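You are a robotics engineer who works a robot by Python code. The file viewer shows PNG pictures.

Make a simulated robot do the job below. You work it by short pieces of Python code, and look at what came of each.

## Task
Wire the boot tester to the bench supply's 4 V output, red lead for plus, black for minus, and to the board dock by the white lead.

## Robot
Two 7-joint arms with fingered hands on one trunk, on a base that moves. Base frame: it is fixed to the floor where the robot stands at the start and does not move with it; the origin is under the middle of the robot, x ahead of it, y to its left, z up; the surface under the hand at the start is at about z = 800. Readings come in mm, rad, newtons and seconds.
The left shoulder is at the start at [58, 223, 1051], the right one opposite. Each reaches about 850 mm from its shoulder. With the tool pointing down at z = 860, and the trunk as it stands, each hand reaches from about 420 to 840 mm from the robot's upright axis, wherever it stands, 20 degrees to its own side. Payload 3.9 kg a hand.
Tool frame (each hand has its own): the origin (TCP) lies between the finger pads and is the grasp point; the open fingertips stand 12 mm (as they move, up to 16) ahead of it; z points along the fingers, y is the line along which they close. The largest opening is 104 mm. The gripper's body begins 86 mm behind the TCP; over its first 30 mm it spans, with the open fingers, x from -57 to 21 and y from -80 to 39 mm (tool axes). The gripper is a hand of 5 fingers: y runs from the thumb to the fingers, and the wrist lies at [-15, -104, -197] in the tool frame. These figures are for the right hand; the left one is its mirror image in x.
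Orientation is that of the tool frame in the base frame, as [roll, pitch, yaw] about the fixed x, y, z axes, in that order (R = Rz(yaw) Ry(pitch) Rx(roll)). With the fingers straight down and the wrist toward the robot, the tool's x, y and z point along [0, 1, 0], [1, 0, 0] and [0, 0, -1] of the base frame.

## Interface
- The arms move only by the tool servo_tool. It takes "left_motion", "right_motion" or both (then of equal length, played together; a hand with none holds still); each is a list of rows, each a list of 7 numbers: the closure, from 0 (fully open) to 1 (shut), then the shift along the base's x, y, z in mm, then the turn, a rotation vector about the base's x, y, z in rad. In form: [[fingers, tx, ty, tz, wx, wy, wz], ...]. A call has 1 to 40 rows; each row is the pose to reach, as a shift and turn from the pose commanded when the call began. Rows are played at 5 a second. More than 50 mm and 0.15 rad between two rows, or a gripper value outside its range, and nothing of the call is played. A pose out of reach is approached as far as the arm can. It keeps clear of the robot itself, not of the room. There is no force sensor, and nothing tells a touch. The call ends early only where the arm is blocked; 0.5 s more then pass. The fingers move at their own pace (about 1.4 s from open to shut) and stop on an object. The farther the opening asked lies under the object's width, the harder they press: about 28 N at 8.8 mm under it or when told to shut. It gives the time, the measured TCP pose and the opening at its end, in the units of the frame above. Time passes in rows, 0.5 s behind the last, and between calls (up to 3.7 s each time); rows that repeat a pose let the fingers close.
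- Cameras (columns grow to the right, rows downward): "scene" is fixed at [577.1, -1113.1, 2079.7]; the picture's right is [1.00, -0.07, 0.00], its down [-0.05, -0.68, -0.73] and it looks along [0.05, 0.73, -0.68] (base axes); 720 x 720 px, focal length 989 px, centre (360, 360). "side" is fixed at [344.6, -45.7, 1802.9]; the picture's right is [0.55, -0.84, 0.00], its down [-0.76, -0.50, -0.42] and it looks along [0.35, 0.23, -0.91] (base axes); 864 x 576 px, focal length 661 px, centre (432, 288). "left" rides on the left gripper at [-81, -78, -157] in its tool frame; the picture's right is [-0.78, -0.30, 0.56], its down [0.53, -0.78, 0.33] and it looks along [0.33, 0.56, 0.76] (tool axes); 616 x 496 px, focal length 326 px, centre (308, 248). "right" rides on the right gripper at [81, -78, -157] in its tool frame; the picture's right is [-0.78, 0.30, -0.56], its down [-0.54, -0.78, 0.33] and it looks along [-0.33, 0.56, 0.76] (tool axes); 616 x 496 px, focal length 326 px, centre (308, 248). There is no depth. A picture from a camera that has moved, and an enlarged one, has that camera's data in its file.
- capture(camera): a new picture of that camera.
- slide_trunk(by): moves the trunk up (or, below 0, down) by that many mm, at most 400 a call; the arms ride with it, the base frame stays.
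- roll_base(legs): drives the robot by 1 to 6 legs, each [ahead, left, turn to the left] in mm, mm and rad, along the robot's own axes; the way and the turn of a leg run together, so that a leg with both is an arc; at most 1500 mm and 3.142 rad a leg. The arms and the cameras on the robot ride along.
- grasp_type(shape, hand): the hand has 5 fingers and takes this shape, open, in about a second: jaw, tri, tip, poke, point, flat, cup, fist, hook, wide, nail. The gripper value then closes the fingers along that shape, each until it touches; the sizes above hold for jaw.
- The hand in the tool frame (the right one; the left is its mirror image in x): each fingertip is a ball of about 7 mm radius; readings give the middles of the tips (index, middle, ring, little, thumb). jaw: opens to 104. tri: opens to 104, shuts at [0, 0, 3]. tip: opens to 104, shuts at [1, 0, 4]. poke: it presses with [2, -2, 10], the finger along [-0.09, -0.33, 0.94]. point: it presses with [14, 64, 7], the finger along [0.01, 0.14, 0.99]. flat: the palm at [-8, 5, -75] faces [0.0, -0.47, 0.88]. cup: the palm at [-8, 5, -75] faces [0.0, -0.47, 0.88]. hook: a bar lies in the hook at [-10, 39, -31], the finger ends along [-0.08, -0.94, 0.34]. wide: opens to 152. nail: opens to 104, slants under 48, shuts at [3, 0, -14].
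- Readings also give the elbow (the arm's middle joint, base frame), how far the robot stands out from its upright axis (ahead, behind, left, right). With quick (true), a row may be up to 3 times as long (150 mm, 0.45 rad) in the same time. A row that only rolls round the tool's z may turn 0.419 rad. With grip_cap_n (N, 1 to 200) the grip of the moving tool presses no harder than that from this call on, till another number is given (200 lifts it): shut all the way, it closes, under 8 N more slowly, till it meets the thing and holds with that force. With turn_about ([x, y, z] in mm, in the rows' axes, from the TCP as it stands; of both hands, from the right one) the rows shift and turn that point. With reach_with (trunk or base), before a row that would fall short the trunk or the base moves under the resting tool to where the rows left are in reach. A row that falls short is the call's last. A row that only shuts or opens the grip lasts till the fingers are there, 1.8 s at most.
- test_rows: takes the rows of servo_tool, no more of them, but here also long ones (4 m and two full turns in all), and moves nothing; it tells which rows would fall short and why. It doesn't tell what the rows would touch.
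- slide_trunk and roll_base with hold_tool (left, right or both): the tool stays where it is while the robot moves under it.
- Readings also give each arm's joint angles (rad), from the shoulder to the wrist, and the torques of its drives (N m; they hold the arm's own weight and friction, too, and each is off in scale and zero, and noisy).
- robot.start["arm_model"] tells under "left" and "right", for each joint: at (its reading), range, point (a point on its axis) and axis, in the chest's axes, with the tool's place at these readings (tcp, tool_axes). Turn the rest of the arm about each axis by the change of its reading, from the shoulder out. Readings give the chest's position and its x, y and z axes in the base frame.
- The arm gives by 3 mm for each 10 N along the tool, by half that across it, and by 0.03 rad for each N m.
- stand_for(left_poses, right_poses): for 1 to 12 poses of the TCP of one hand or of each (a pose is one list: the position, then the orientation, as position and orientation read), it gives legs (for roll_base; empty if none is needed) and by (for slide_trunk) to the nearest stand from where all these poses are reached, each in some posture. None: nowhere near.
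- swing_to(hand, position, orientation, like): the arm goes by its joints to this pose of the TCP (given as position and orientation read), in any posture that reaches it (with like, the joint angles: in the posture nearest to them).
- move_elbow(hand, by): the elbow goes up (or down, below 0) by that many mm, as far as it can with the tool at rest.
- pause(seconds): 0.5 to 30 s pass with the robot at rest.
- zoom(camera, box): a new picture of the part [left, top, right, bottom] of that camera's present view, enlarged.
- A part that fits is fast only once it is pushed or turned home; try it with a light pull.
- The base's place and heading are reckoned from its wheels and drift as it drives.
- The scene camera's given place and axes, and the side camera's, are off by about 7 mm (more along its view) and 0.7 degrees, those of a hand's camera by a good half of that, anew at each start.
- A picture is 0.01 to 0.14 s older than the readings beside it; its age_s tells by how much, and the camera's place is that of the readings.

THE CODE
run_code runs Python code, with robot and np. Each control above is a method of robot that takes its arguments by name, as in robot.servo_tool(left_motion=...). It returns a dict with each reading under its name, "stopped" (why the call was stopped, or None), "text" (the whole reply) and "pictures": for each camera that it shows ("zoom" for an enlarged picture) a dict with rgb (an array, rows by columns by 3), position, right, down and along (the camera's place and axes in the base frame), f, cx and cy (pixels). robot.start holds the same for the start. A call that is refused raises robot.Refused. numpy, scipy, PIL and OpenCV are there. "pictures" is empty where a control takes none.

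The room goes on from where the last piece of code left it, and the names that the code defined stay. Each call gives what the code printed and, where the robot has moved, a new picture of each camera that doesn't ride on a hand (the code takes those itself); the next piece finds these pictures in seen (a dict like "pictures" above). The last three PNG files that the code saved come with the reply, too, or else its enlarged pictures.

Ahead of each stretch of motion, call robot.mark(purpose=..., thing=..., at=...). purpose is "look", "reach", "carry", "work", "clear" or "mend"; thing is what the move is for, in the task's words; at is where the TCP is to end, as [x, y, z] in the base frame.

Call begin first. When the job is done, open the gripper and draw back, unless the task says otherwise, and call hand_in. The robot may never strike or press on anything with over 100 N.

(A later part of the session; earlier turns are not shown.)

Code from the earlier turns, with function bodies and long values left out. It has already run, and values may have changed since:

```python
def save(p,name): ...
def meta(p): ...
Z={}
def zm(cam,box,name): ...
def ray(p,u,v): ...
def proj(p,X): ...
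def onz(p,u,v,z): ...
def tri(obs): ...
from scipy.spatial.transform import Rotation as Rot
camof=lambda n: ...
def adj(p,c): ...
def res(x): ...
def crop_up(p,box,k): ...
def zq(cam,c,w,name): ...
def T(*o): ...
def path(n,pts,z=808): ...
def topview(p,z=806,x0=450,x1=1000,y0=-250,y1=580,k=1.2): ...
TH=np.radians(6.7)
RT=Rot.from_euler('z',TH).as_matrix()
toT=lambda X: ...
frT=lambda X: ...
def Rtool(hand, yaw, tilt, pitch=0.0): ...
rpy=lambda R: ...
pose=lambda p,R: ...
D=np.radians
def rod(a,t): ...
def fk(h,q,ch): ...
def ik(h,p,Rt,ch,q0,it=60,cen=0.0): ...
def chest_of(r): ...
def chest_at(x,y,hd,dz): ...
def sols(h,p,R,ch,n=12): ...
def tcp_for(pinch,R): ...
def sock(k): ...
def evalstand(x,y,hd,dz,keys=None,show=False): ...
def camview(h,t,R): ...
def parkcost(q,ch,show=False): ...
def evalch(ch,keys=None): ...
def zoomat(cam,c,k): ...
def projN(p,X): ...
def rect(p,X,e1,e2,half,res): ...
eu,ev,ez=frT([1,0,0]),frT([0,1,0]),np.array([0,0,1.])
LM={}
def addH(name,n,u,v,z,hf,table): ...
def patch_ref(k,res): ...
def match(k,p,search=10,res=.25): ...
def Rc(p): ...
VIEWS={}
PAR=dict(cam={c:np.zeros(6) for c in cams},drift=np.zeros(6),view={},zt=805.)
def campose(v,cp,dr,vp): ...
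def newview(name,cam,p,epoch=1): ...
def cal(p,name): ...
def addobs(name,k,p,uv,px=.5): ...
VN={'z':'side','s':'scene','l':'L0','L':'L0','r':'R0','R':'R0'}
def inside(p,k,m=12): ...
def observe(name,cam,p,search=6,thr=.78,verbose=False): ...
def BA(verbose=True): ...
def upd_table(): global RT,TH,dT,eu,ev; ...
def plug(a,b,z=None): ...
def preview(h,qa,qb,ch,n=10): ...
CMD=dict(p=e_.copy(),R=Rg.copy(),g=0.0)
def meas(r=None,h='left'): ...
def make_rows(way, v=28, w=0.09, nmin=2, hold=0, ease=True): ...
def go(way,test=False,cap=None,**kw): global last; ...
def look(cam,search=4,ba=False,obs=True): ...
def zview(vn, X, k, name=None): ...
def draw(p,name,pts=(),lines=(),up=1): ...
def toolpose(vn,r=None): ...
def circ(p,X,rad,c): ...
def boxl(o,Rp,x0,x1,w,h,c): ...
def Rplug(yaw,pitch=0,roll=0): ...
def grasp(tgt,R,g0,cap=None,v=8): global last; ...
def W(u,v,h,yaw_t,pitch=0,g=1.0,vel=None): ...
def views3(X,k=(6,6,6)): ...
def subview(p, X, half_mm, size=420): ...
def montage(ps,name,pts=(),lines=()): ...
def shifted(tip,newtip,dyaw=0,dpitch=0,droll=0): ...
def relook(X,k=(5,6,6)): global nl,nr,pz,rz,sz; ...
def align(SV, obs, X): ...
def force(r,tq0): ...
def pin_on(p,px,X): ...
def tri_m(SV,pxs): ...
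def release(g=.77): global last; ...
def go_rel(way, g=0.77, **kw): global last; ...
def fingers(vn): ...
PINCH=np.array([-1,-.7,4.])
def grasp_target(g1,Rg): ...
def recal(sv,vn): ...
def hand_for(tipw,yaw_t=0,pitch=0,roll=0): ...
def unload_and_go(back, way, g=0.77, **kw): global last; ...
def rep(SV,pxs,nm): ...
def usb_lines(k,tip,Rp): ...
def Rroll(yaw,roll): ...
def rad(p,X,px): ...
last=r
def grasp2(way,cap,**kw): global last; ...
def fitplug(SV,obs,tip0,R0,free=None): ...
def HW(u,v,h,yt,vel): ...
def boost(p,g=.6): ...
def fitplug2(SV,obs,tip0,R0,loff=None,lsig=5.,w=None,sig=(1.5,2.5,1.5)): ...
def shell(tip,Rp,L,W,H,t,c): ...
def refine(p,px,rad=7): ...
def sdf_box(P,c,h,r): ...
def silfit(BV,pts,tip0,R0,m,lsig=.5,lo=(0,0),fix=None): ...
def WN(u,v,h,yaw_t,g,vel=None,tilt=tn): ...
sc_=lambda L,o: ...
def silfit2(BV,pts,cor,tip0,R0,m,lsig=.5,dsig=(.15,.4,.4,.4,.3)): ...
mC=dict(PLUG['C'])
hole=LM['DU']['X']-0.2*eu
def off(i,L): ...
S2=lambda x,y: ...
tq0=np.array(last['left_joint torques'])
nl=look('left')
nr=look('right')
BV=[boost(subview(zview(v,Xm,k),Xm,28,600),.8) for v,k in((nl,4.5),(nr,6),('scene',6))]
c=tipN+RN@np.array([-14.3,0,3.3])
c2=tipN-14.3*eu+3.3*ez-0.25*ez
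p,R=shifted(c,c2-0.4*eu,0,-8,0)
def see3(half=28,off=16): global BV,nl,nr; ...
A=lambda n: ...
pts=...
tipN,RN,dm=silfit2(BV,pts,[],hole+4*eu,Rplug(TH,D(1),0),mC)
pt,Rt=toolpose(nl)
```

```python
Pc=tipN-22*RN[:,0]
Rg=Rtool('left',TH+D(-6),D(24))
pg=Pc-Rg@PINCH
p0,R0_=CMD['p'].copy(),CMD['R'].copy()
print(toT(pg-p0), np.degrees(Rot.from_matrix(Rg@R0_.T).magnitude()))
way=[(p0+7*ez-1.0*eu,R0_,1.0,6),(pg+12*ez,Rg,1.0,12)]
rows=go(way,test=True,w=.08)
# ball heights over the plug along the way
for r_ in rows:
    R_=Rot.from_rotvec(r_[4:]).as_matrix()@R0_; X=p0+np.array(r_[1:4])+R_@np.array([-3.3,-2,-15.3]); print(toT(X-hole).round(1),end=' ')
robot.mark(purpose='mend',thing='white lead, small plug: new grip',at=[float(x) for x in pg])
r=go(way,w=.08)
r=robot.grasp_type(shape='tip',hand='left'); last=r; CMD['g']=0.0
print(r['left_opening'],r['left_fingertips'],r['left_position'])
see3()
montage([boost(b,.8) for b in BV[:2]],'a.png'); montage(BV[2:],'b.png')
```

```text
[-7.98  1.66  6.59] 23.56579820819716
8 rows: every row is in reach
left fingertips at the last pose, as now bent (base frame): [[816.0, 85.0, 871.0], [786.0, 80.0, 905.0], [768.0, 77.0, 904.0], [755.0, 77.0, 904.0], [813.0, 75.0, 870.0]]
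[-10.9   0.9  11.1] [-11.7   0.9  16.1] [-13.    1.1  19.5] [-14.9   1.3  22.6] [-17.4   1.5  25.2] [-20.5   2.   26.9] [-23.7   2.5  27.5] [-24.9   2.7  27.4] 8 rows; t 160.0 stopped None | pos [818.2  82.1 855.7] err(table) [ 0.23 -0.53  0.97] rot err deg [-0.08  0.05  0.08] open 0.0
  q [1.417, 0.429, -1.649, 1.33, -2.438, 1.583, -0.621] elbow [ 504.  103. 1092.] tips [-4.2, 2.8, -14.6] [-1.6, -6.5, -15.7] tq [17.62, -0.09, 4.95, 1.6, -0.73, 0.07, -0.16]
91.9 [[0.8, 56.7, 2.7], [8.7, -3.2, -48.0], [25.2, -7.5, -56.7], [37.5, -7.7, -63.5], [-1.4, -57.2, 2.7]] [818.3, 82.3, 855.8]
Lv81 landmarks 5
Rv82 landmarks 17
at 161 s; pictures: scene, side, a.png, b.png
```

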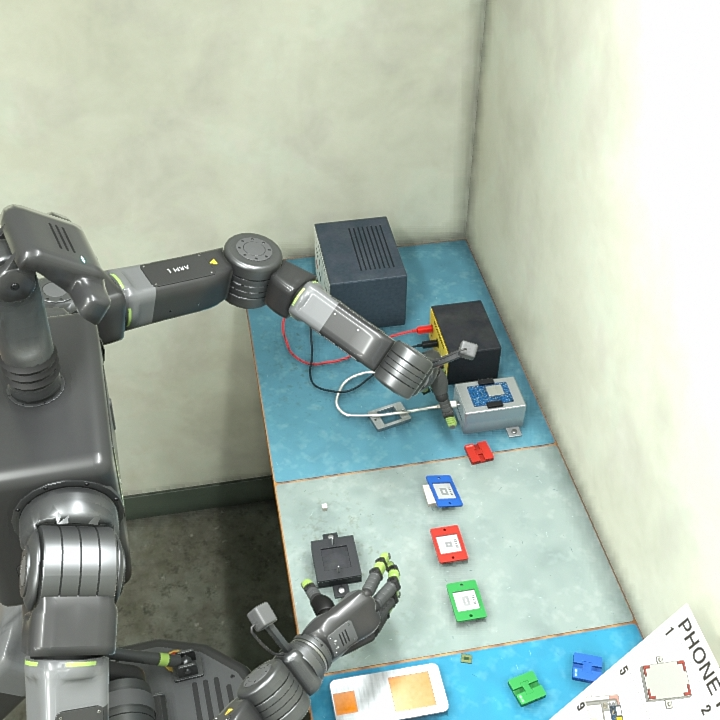

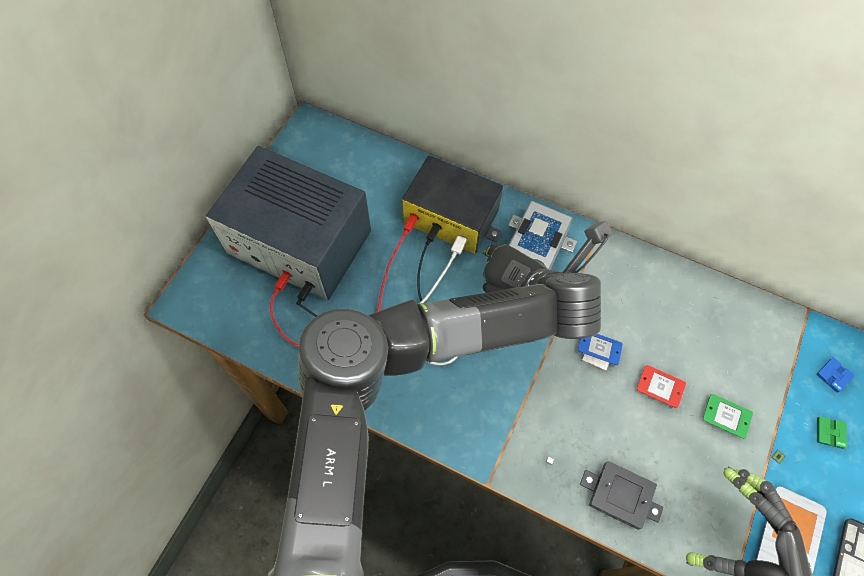

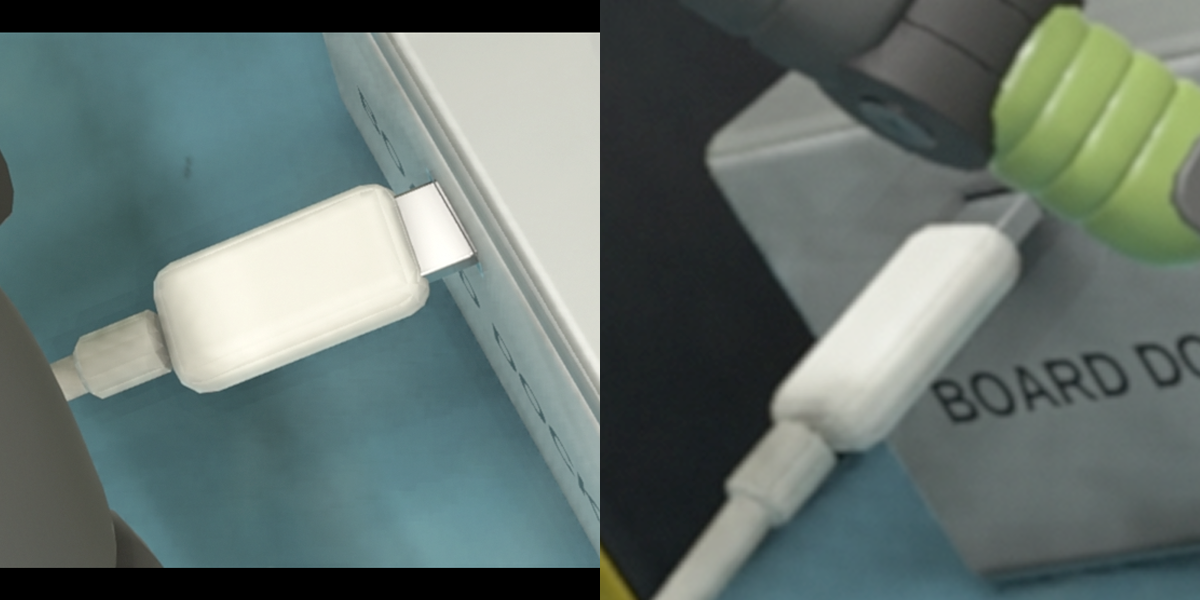

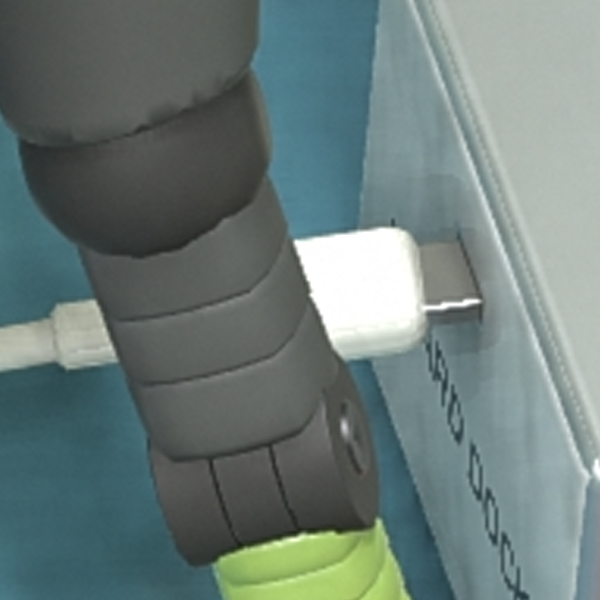

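```python
pts=[(0,'b',[(200,251),(330,197),(250,378),(380,329),(156,310),(172,365),(400,210),(421,265)]),(0,'r',[(100,330),(135,314),(120,391),(155,378)]),
     (1,'b',[(810,348),(880,272),(910,402),(990,313),(1017,270),(955,225),(850,451),(773,405)]),(1,'r',[(740,467),(762,440),(800,503),(822,477)]),
     (2,'b',[(1520,236),(1570,229),(1555,359),(1590,353),(1622,280)]),(2,'r',[(1275,302),(1280,366),(1300,364)])]
tipN,RN,dm=silfit2(BV,pts,[],hole+2.5*eu,Rplug(TH+D(-9),D(9),0),mC)
print('tip-hole',toT(tipN-hole))
montage([boost(b,.9) for b in BV[:2]],'a.png',lines=usb_lines('C',tipN,RN))
pt,Rt=toolpose(nl); print('tool cal - meas',toT(pt-meas()[0]),'meas-cmd',toT(meas()[0]-CMD['p']))
Pc=tipN-22*RN[:,0]; print(toT(Pc-hole), 'pinch now',toT(pt+Rt@PINCH-hole))
```

```text
rms 0.54 yaw -9.7 pitch 11.0 roll 4.4 left off [ 0.16 -0.06] dims [25.48 12.71  6.67  2.63  3.13] sd [0.13 0.2  0.21] [2.52 0.4  0.29]
[ 0.2  0.2  0.3 -0.1 -0.6 -0.6 -0.4 -0.9 -0.1 -0.1 -0.1 -0.   0.8 -0.1  0.3  0.5 -0.   0.6  1.2  0.6  0.7  0.7  0.1  0.2 -0.6 -0.9 -0.2 -1.1  0.6 -0.6 -0.2
  0.1]
tip-hole [ 2.31 -0.35  0.2 ]
tool cal - meas [-0.1   0.56  0.28] meas-cmd [ 0.36 -0.34  1.07]
[-18.98   3.29  -3.99] pinch now [-18.76   3.64  10.19]
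at 161 s; pictures: a.png
```

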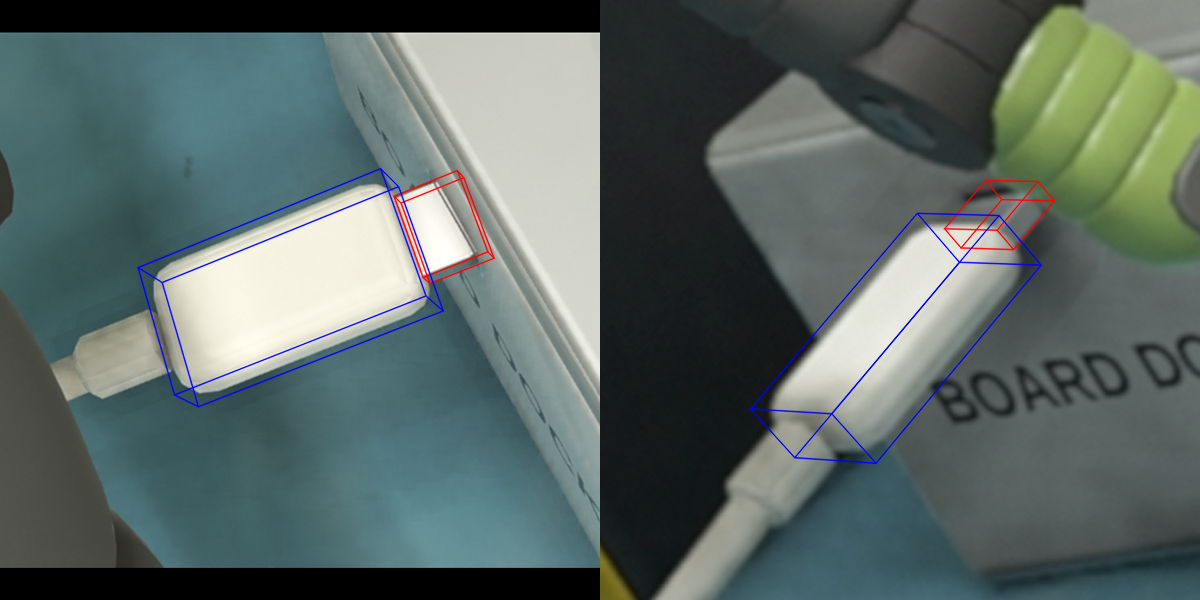

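```python
Rg=Rtool('left',TH+D(-9),D(26))
off=pt-meas()[0]
pg=Pc-Rg@PINCH-off
robot.mark(purpose='reach',thing='white lead, small plug',at=[float(x) for x in pg])
r=go([(pg,Rg,0.76,3.0)],hold=1)
see3()
pt,Rt=toolpose(nl)
bl=[]
for nm,b in (('index',last['left_fingertips'][0]),('thumb',last['left_fingertips'][4])):
    X=pt+Rt@np.array(b); bl.append((X,(255,0,255))); print(nm,'in plug frame',RN.T@(X-tipN),'table',toT(X-hole))
print('pinch in plug frame',RN.T@(pt+Rt@PINCH-tipN))
montage([boost(b,.9) for b in BV[:2]],'a.png',bl,lines=usb_lines('C',tipN,RN)); montage(BV[2:],'b.png',bl,lines=usb_lines('C',tipN,RN))
```

```text
7 rows; t 163.1 stopped None | pos [817.4  82.2 841.9] err(table) [-0.61  0.21  0.38] rot err deg [0.03 0.1  0.08] open 27.5
  q [1.393, 0.457, -1.67, 1.363, -2.491, 1.517, -0.604] elbow [ 498.  111. 1088.] tips [-1.4, 16.1, 2.9] [-1.4, -17.5, 1.3] tq [16.87, -0.74, 5.11, 1.53, -0.7, 0.16, -0.15]
Lv83 landmarks 4
Rv84 landmarks 16
index in plug frame [-23.25  16.89  -0.14] table [-17.58  20.14  -3.1 ]
thumb in plug frame [-23.2  -16.51   3.91] table [-23.46 -12.95  -1.63]
pinch in plug frame [-23.13   0.05  -0.05]
at 163 s; pictures: scene, side, a.png, b.png
```

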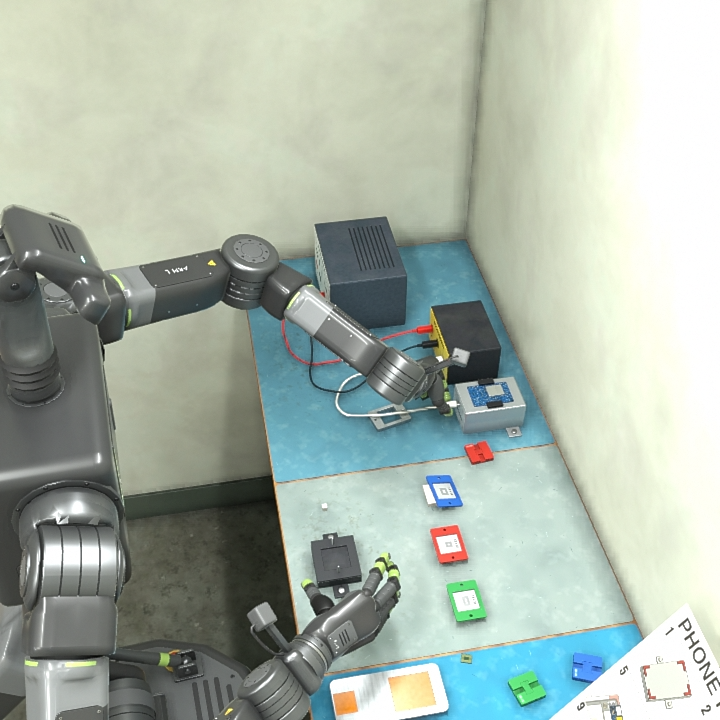

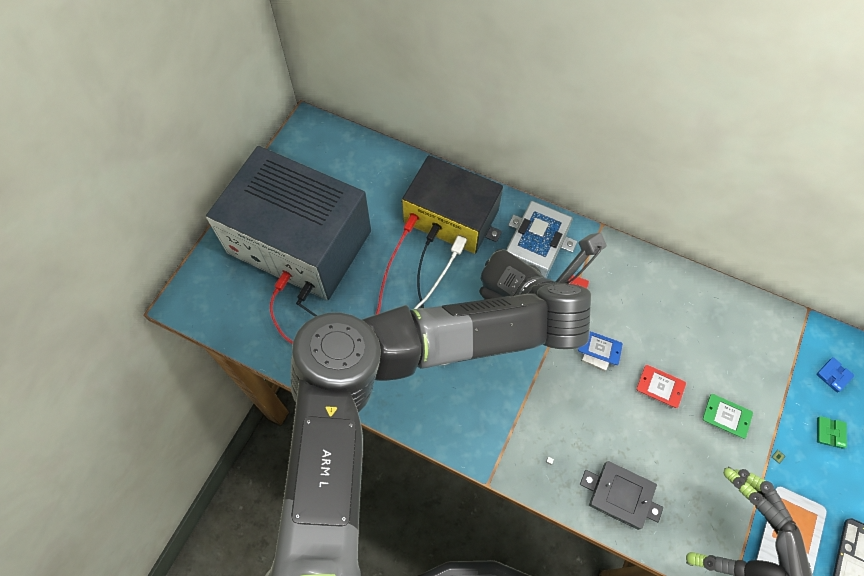

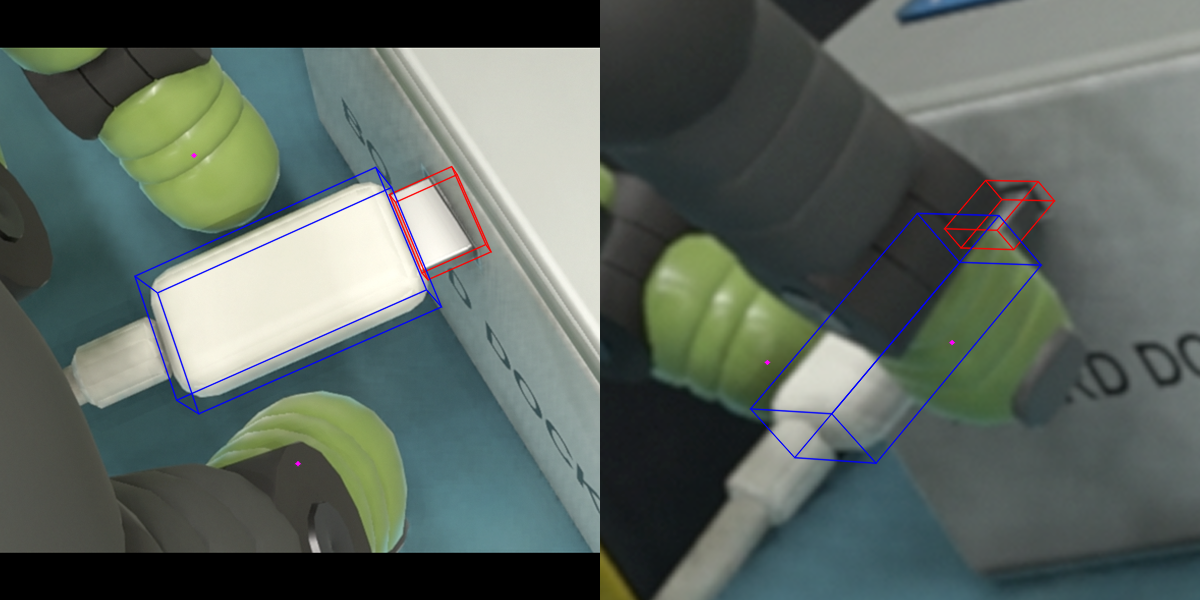

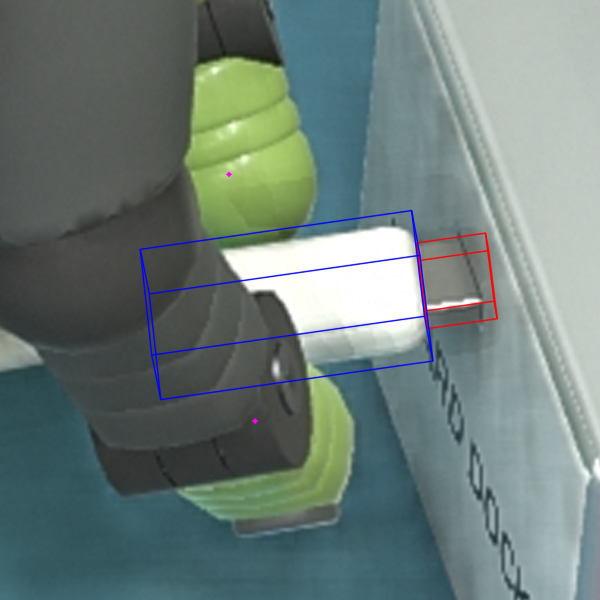

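```python
X=tri_m(BV,[(213,166),None,(1450,180)]); print(X if not isinstance(X,tuple) else X)
X=X[0] if isinstance(X,tuple) else X
print(RN.T@(X-tipN), proj(BV[1],X))
X=tri_m(BV,[(315,470),(985,350),(1475,440)]); X=X[0] if isinstance(X,tuple) else X
print(RN.T@(X-tipN), [proj(b,X) for b in BV])
```

```text
(array([821.34,  95.55, 841.9 ]), [0.1, 0.1])
[-21.32  13.99   2.12] [182.98 332.08]
[-21.91 -17.2    1.51] [array([320.58, 469.82]), array([380.97, 350.74]), array([272.83, 440.94])]
at 163 s; pictures: none, as the robot has not moved
```

```python
rows=[[1.0,*(-0.7*ez+0.3*ev),0,0,0]]*3
rows=[[float(x) for x in r_] for r_ in rows]
r=robot.servo_tool(left_motion=rows,grip_cap_n=7); last=r; CMD['p']=CMD['p']-0.7*ez+0.3*ev; CMD['g']=1.0
print(r['t'],r['stopped'],r['left_opening'],r['left_fingertips'],toT(meas()[0]-CMD['p']),r['left_joint torques'])
see3()
pt,Rt=toolpose(nl)
bl=[]
for nm,b in (('index',last['left_fingertips'][0]),('thumb',last['left_fingertips'][4])):
    X=pt+Rt@np.array(b); bl.append((X,(255,0,255))); print(nm,'in plug frame',RN.T@(X-tipN),'table',toT(X-hole))
montage([boost(b,.9) for b in BV[:2]],'a.png',bl,lines=usb_lines('C',tipN,RN)); montage(BV[2:],'b.png',bl,lines=usb_lines('C',tipN,RN))
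```

```text
165.1 None 9.4 [[-1.3, 11.1, 4.2], [9.6, -2.8, -56.4], [25.2, -6.3, -64.3], [35.6, -7.0, -69.2], [0.2, -11.6, 3.3]] [-0.73 -0.18  1.18] [17.13, -0.73, 5.2, 1.72, -0.7, 0.06, -0.13]
Lv85 landmarks 3
Rv86 landmarks 16
index in plug frame [-22.93  11.64  -1.01] table [-17.9   14.96  -4.28]
thumb in plug frame [-24.29 -10.98   1.15] table [-23.12  -7.2   -4.12]
at 165 s; pictures: scene, side, a.png, b.png
```

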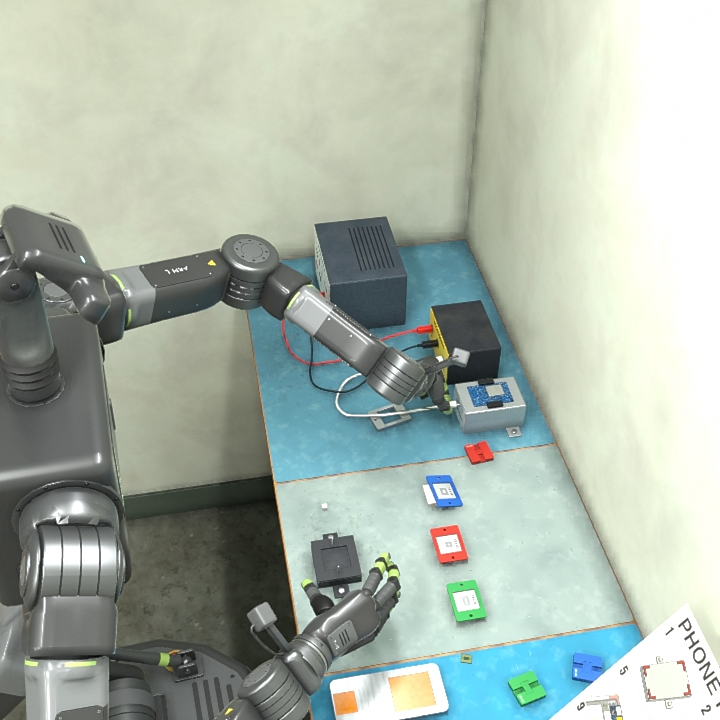

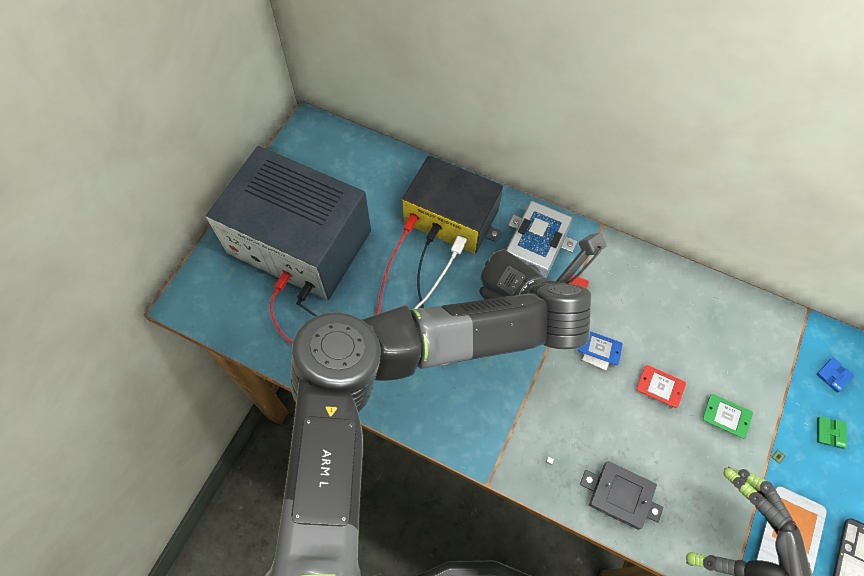

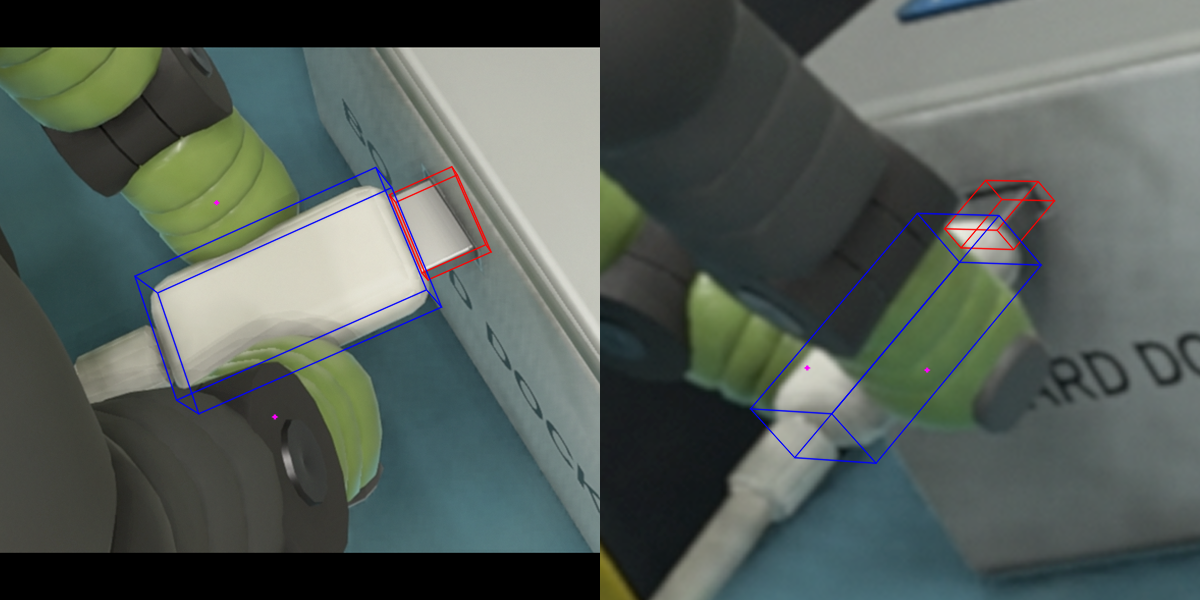

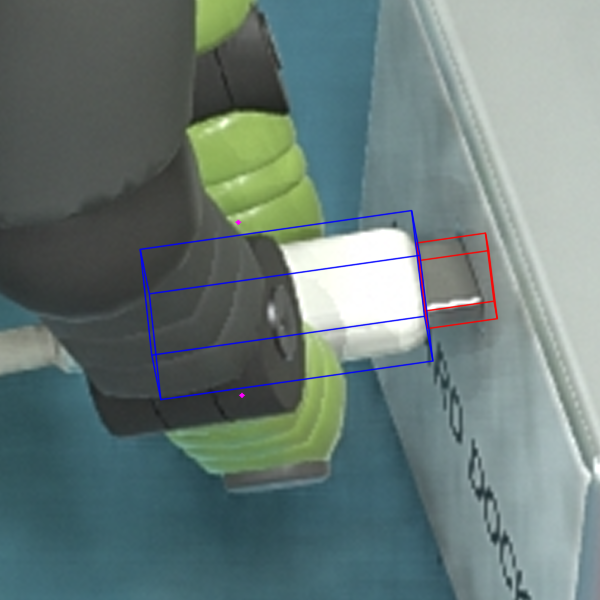

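```python
pts=[(0,'b',[(200,264),(240,246),(330,202),(370,324),(400,311),(154,315),(168,362),(398,212),(420,265)]),(0,'r',[(100,346),(135,331),(120,395),(150,389)]),
     (1,'b',[(800,364),(785,383),(1017,270),(965,221),(850,451),(773,410)]),(1,'r',[(742,468),(762,443),(800,505),(822,479)]),
     (2,'b',[(1520,238),(1570,230),(1560,359),(1590,353),(1622,280)])]
tipN,RN,dm=silfit2(BV,pts,[],tipN,RN,mC)
print('tip-hole',toT(tipN-hole))
e=Rot.from_matrix(RT.T@RN).as_euler('ZYX',degrees=True); print(e)
mo=tipN-1.2*RN[:,0]
p,R=shifted(mo,hole+(1.1+1.2)*eu,-e[0],e[1],-1.5)
print(toT(p-CMD['p']))
go([(p,R,1.0)],test=True,w=.05)
```

```text
rms 1.67 yaw -9.2 pitch 10.9 roll 7.5 left off [0.1  0.04] dims [25.49 12.13  6.58  2.54  2.88] sd [0.15 0.29 0.33] [3.29 0.65 0.38]
[-0.9 -3.6  2.8 -0.2  0.2  0.8 -2.7 -0.1 -0.5 -0.5 -0.4 -7.2 -0.3 -0.3 -0.1  0.2  0.6  0.2 -0.   2.1  2.1  1.2  1.3 -0.1  0.2  0.6 -0.4 -0.2]
tip-hole [ 2.23 -0.74  0.59]
[ -9.24 -10.94   7.52]
[ 1.02 -3.22  3.95]
7 rows: every row is in reach
left fingertips at the last pose, as now bent (base frame): [[820.0, 90.0, 841.0], [796.0, 76.0, 896.0], [779.0, 71.0, 900.0], [767.0, 69.0, 902.0], [821.0, 67.0, 843.0]]
at 165 s; pictures: scene, side
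```

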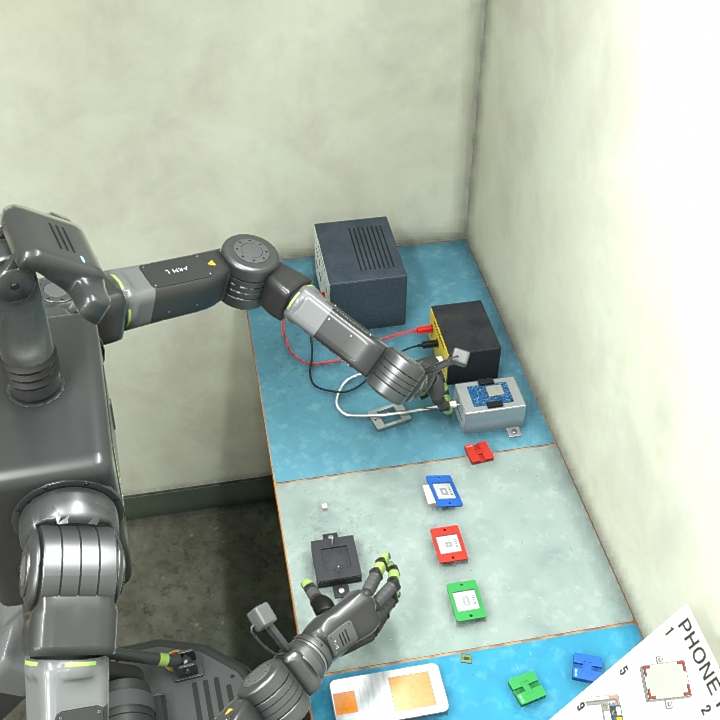

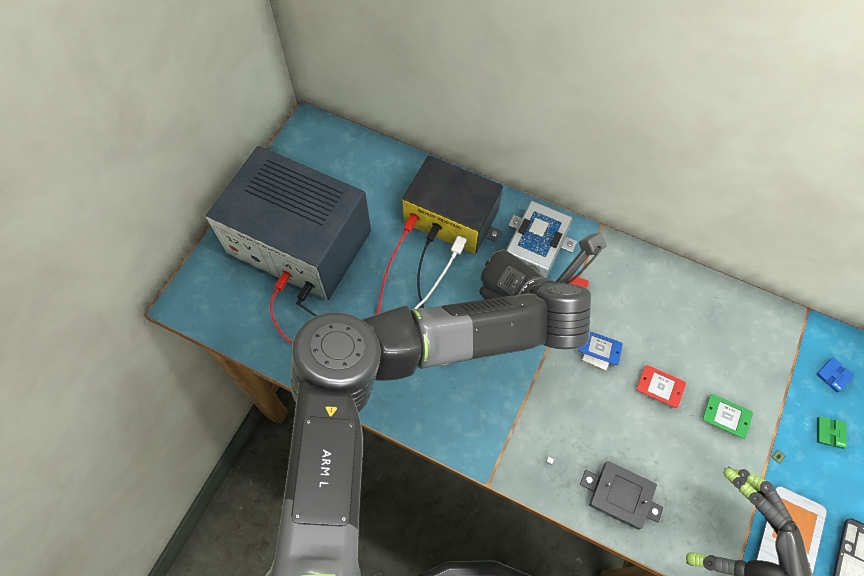

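```python
mo=hole+1.0*eu
p,R=shifted(mo,mo+1.3*eu,9.5,-11.2,-2)
print(toT(p-CMD['p']))
robot.mark(purpose='work',thing='white lead, small plug into the board dock',at=[float(x) for x in p+4*eu])
tq_before=np.array(last['left_joint torques'])
r=go([(p,R,1.0)],w=.05,cap=16,hold=1)
see3()
pt,Rt=toolpose(nl)
bl=[]
for nm,b in (('index',last['left_fingertips'][0]),('thumb',last['left_fingertips'][4])):
    X=pt+Rt@np.array(b); bl.append((X,(255,0,255))); print(nm,'table',toT(X-hole))
print(force(last,tq0))
montage([boost(b,.9) for b in BV[:2]],'a.png',bl); montage(BV[2:],'b.png',bl)
```

```text
[ 1.26 -3.85  4.37]
8 rows; t 166.8 stopped None | pos [818.7  77.  844.5] err(table) [-1.16 -1.56 -0.68] rot err deg [0.03 0.14 0.11] open 6.9
  q [1.417, 0.321, -1.6, 1.094, -2.286, 1.639, -0.721] elbow [ 520.   71. 1092.] tips [-1.3, 11.1, 4.2] [-0.6, -10.7, 2.8] tq [19.51, -1.04, 4.88, 0.8, -0.97, -0.18, -0.05]
Lv87 landmarks 6
Rv88 landmarks 17
index table [-18.61   9.76  -1.82]
thumb table [-19.23 -11.94   0.7 ]
(array([ 2.18, -0.02,  0.87]), array([-0.32,  0.26,  0.7 , -0.04,  0.01,  0.  ,  0.02]))
at 167 s; pictures: scene, side, a.png, b.png
```

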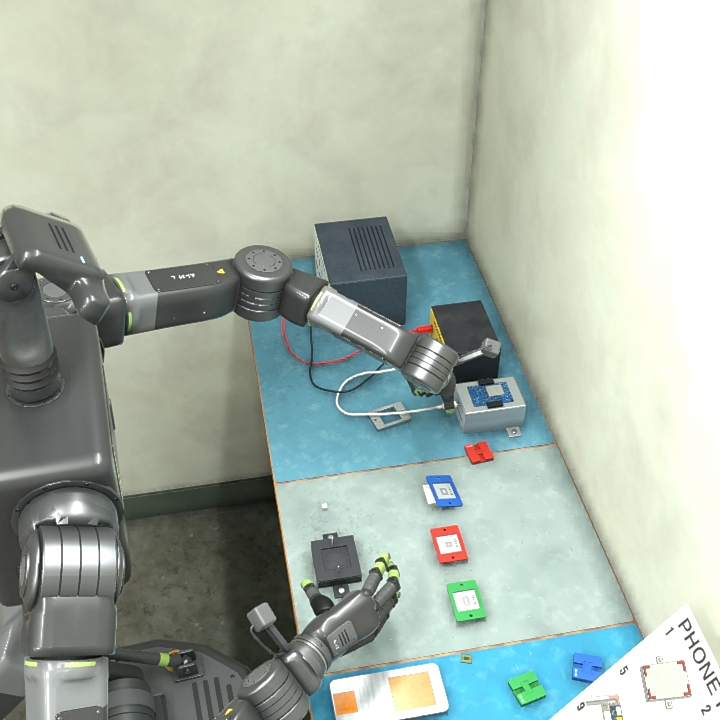

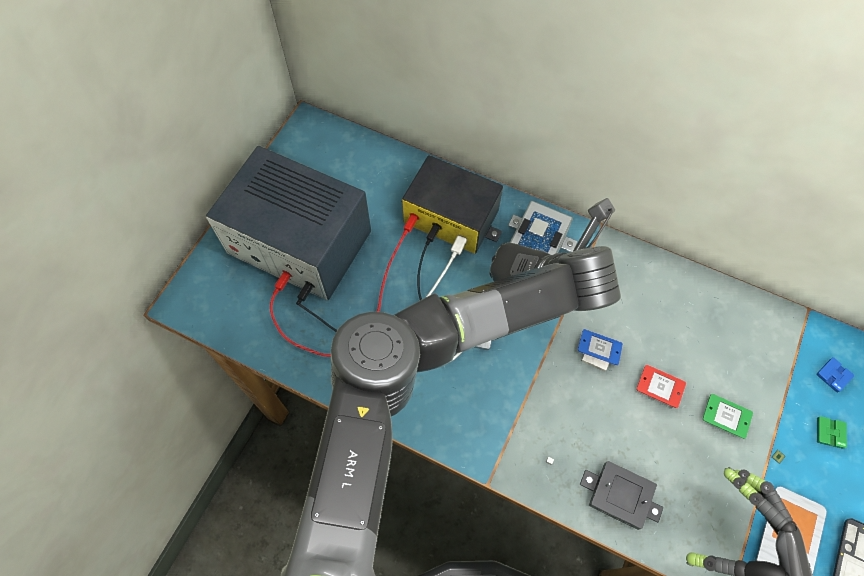

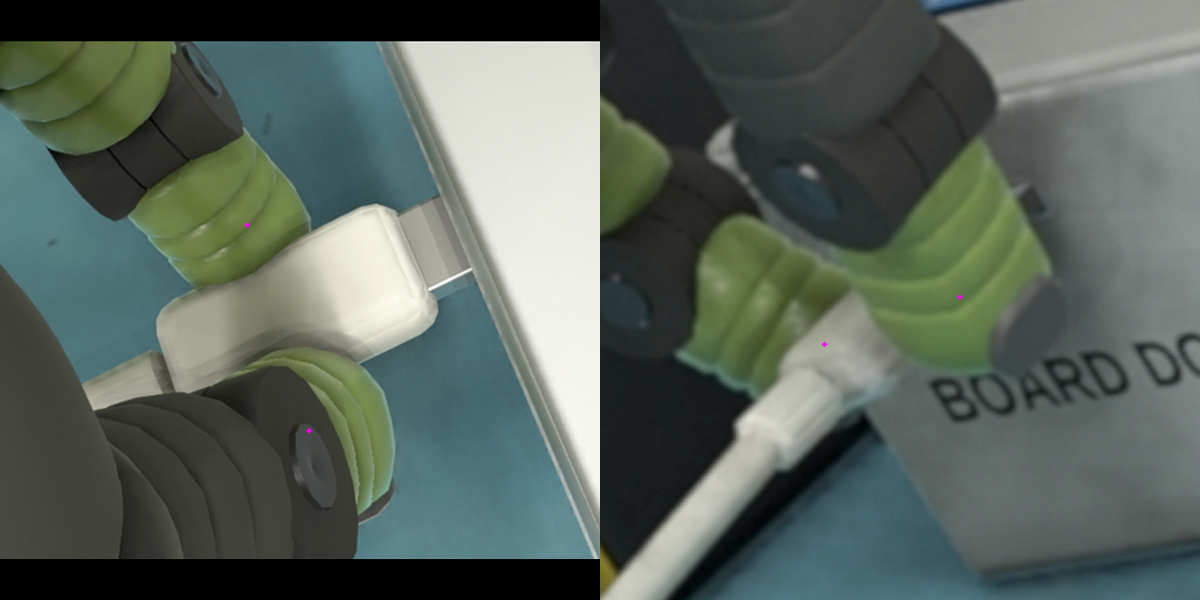

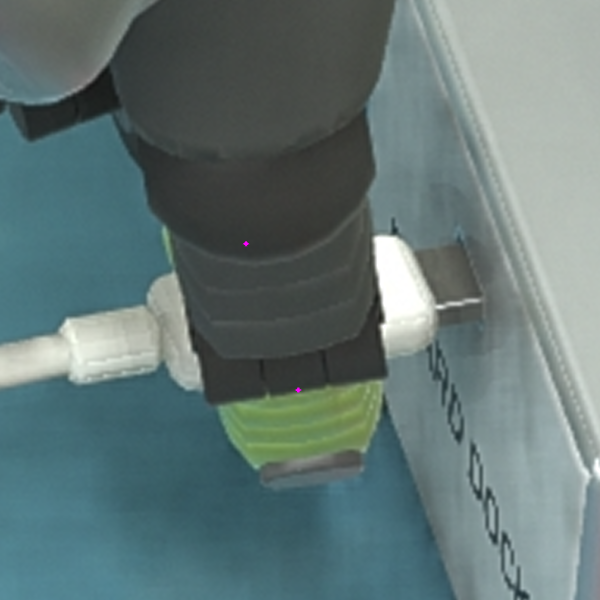

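```python
pts=[(0,'b',[(185,296),(330,224),(355,211),(380,351),(410,337),(158,335),(168,372),(405,232),(424,272)]),(0,'r',[(105,372),(135,357)]),
     (1,'b',[(810,331),(840,302),(870,400),(790,352)]),(1,'r',[(760,398),(775,383),(810,455),(828,438)]),
     (2,'b',[(1585,236),(1595,355),(1348,300),(1380,381),(1622,268)]),(2,'r',[(1295,314),(1325,309),(1300,381),(1335,375)])]
tipN,RN,dm=silfit2(BV,pts,[],hole+2.8*eu,Rplug(TH,0,0),mC)
print('tip-hole',toT(tipN-hole))
montage([boost(b,.9) for b in BV[:2]],'a.png',lines=usb_lines('C',tipN,RN)); montage(BV[2:],'b.png',lines=usb_lines('C',tipN,RN))
print(LM['DU'].keys(), toT(LM['DU']['n']) if 'n' in LM['DU'] else '')
```

```text
rms 0.53 yaw 1.7 pitch 1.7 roll -1.8 left off [ 0.19 -0.06] dims [25.45 12.96  6.56  2.82  3.1 ] sd [0.13 0.27 0.35] [2.93 0.58 0.39]
[ 0.5  0.   0.1 -0.  -0.2 -1.  -0.3 -0.3 -1.1 -0.4 -0.3 -0.2  0.1  0.6  0.2  0.5  0.5 -0.2 -0.  -0.8 -0.1  0.4  0.2  1.5 -0.   0.1  0.   0.2]
tip-hole [ 2.11 -0.62  0.23]
dict_keys(['X', 'e', 'n', 'half', 'ref', 'uv', 'table']) [-1. -0.  0.]
at 167 s; pictures: a.png, b.png
```

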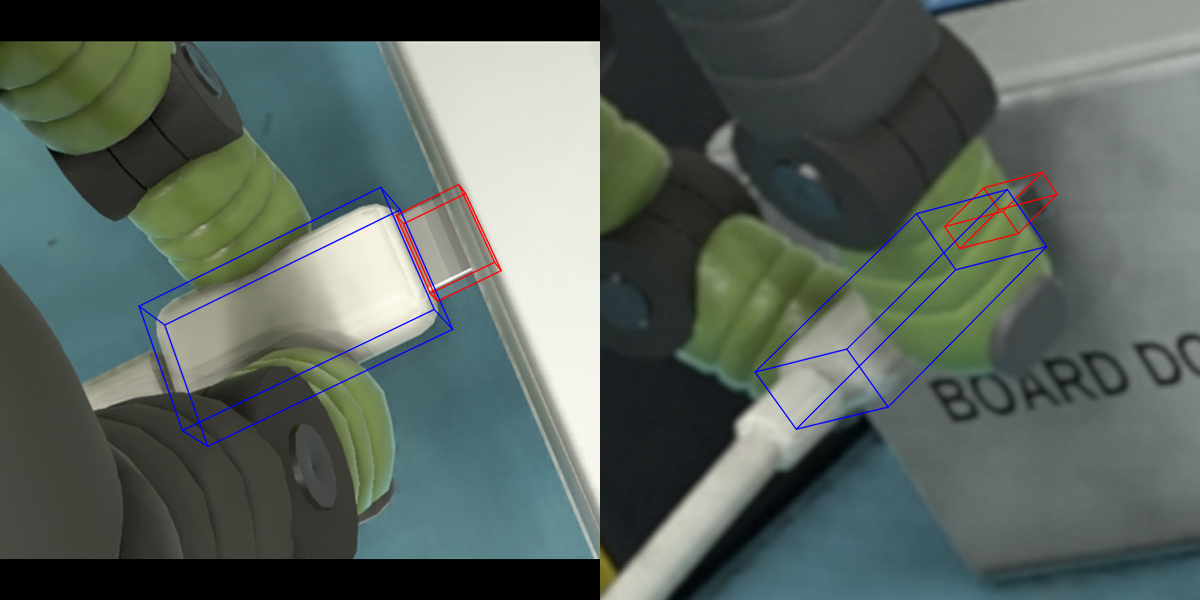

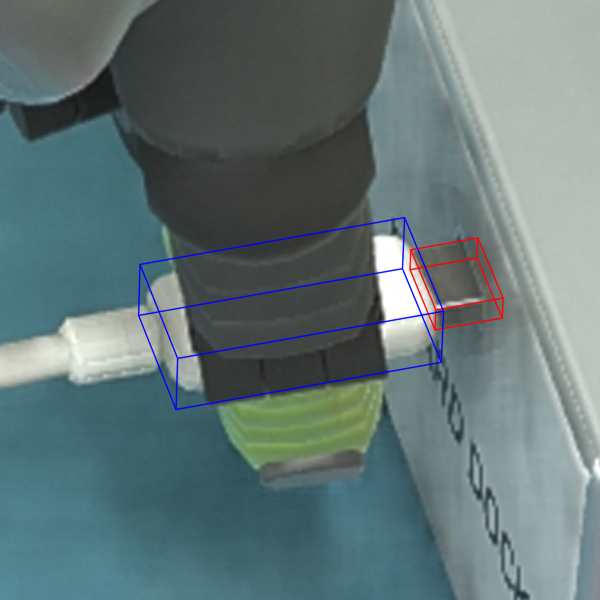

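```python
p,R=shifted(tipN,tipN+7*eu+0.6*ev+0.0*ez,-1.2,-1.2,0.5)
print(toT(p-CMD['p']))
pm0=meas()[0].copy()
r=go([(p,R,1.0,1.6)],hold=1)
print('moved',toT(meas()[0]-pm0))
see3()
pt,Rt=toolpose(nl)
bl=[]
for nm,b in (('index',last['left_fingertips'][0]),('thumb',last['left_fingertips'][4])):
    X=pt+Rt@np.array(b); bl.append((X,(255,0,255))); print(nm,'table',toT(X-hole))
print(force(last,tq0))
montage([boost(b,.9) for b in BV[:2]],'a.png',bl); montage(BV[2:],'b.png',bl)
```

```text
[7.03 1.08 0.48]
7 rows; t 168.5 stopped None | pos [821.5  81.2 845.9] err(table) [-4.94  1.23  0.23] rot err deg [ 0.17  0.11 -0.06] open 6.8
  q [1.424, 0.304, -1.606, 1.049, -2.281, 1.63, -0.773] elbow [ 521.   66. 1095.] tips [-1.3, 11.1, 4.2] [2.9, -10.2, 3.2] tq [21.39, -1.78, 5.5, 1.03, -1.75, -1.54, 0.19]
moved [3.25 3.86 1.4 ]
Lv89 landmarks 5
Rv90 landmarks 15
index table [-15.93  12.63  -1.52]
thumb table [-20.31  -8.63  -0.45]
(array([ 9.25, -1.1 ,  0.45]), array([-0.36,  0.47,  0.45,  0.36, -0.  ,  0.  ,  0.03]))
at 169 s; pictures: scene, side, a.png, b.png
```

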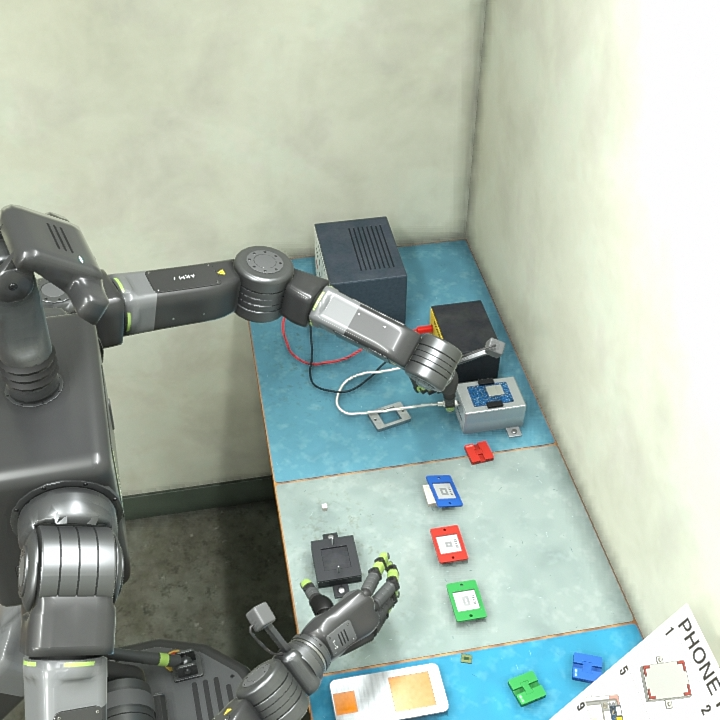

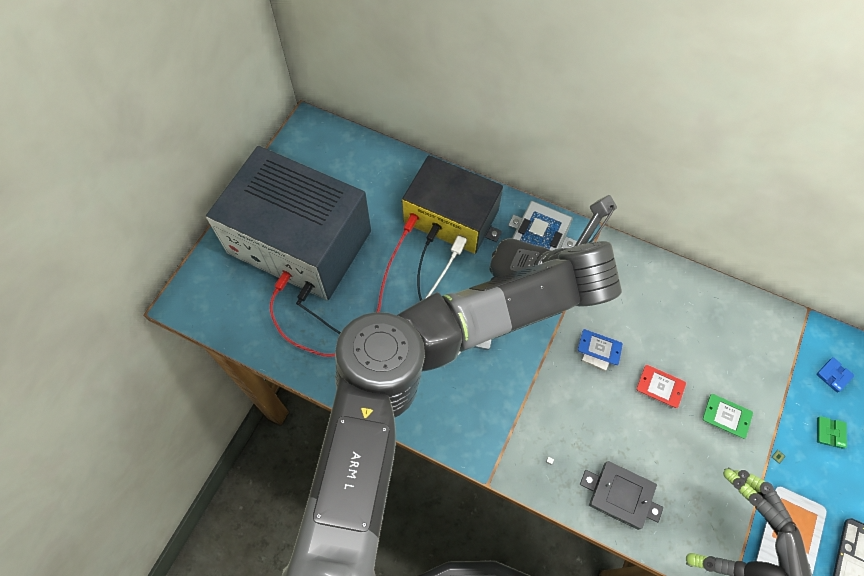

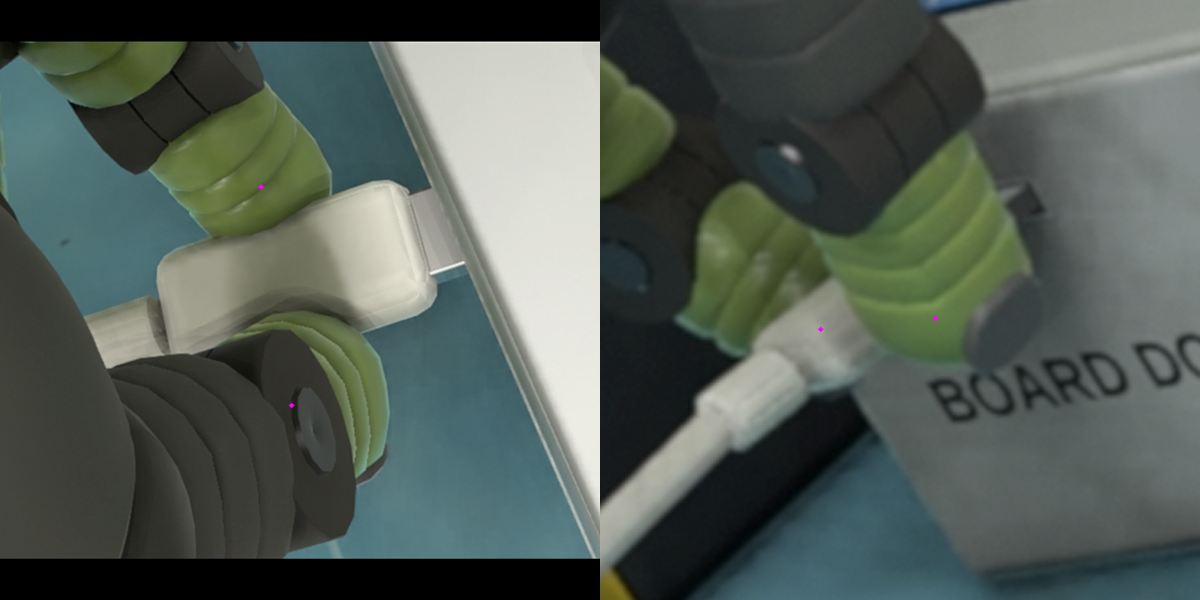

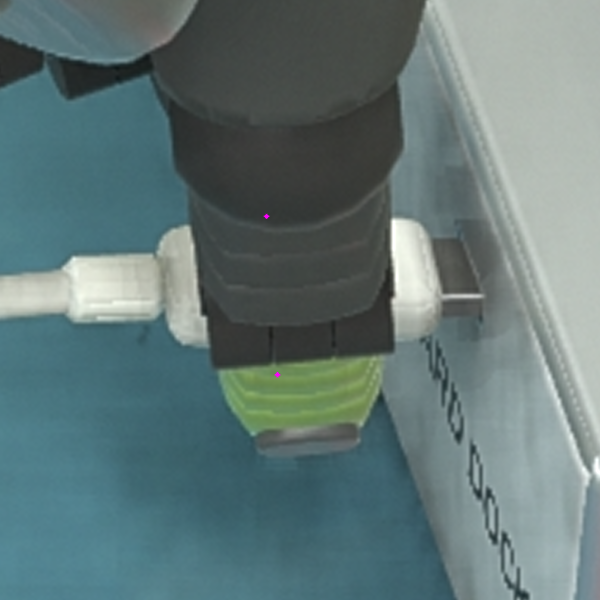

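```python
pts=[(0,'b',[(185,247),(345,190),(365,184),(380,327),(410,317),(158,285),(166,325),(410,205),(426,255)]),(0,'r',[(105,310),(135,301),(125,363),(145,357)]),
     (1,'b',[(785,315),(820,288),(865,372),(835,390)]),(1,'r',[(720,380),(738,364),(765,428),(790,408)]),
     (2,'b',[(1605,219),(1610,340),(1357,262),(1390,344),(1382,227),(1636,260)]),(2,'r',[(1295,255),(1330,254),(1300,322),(1335,321)])]
tipN,RN,dm=silfit2(BV,pts,[],hole+3*eu,Rplug(TH+D(-6),0,0),mC)
print('tip-hole',toT(tipN-hole),'pinch pt',toT(tipN-22*RN[:,0]-hole))
montage([boost(b,.9) for b in BV[:2]],'a.png',lines=usb_lines('C',tipN,RN)); montage(BV[2:],'b.png',lines=usb_lines('C',tipN,RN))
```

```text
rms 1.39 yaw -7.8 pitch 0.0 roll 2.6 left off [0.32 0.07] dims [25.37 13.05  6.47  3.23  2.92] sd [0.17 0.27 0.35] [3.09 0.64 0.42]
[-1.5  0.4  0.7  0.1  0.1 -1.1 -1.  -2.5 -0.7 -1.7 -1.3 -3.6 -2.5  0.1 -0.3 -0.2  0.8  3.   2.4  0.3  0.5  0.2  0.9  1.8 -0.3 -0.3  2.4  0.7  1.3  1.1  1.4]
tip-hole [ 3.13 -1.06  0.82] pinch pt [-18.67   1.91   0.81]
at 169 s; pictures: a.png, b.png
```

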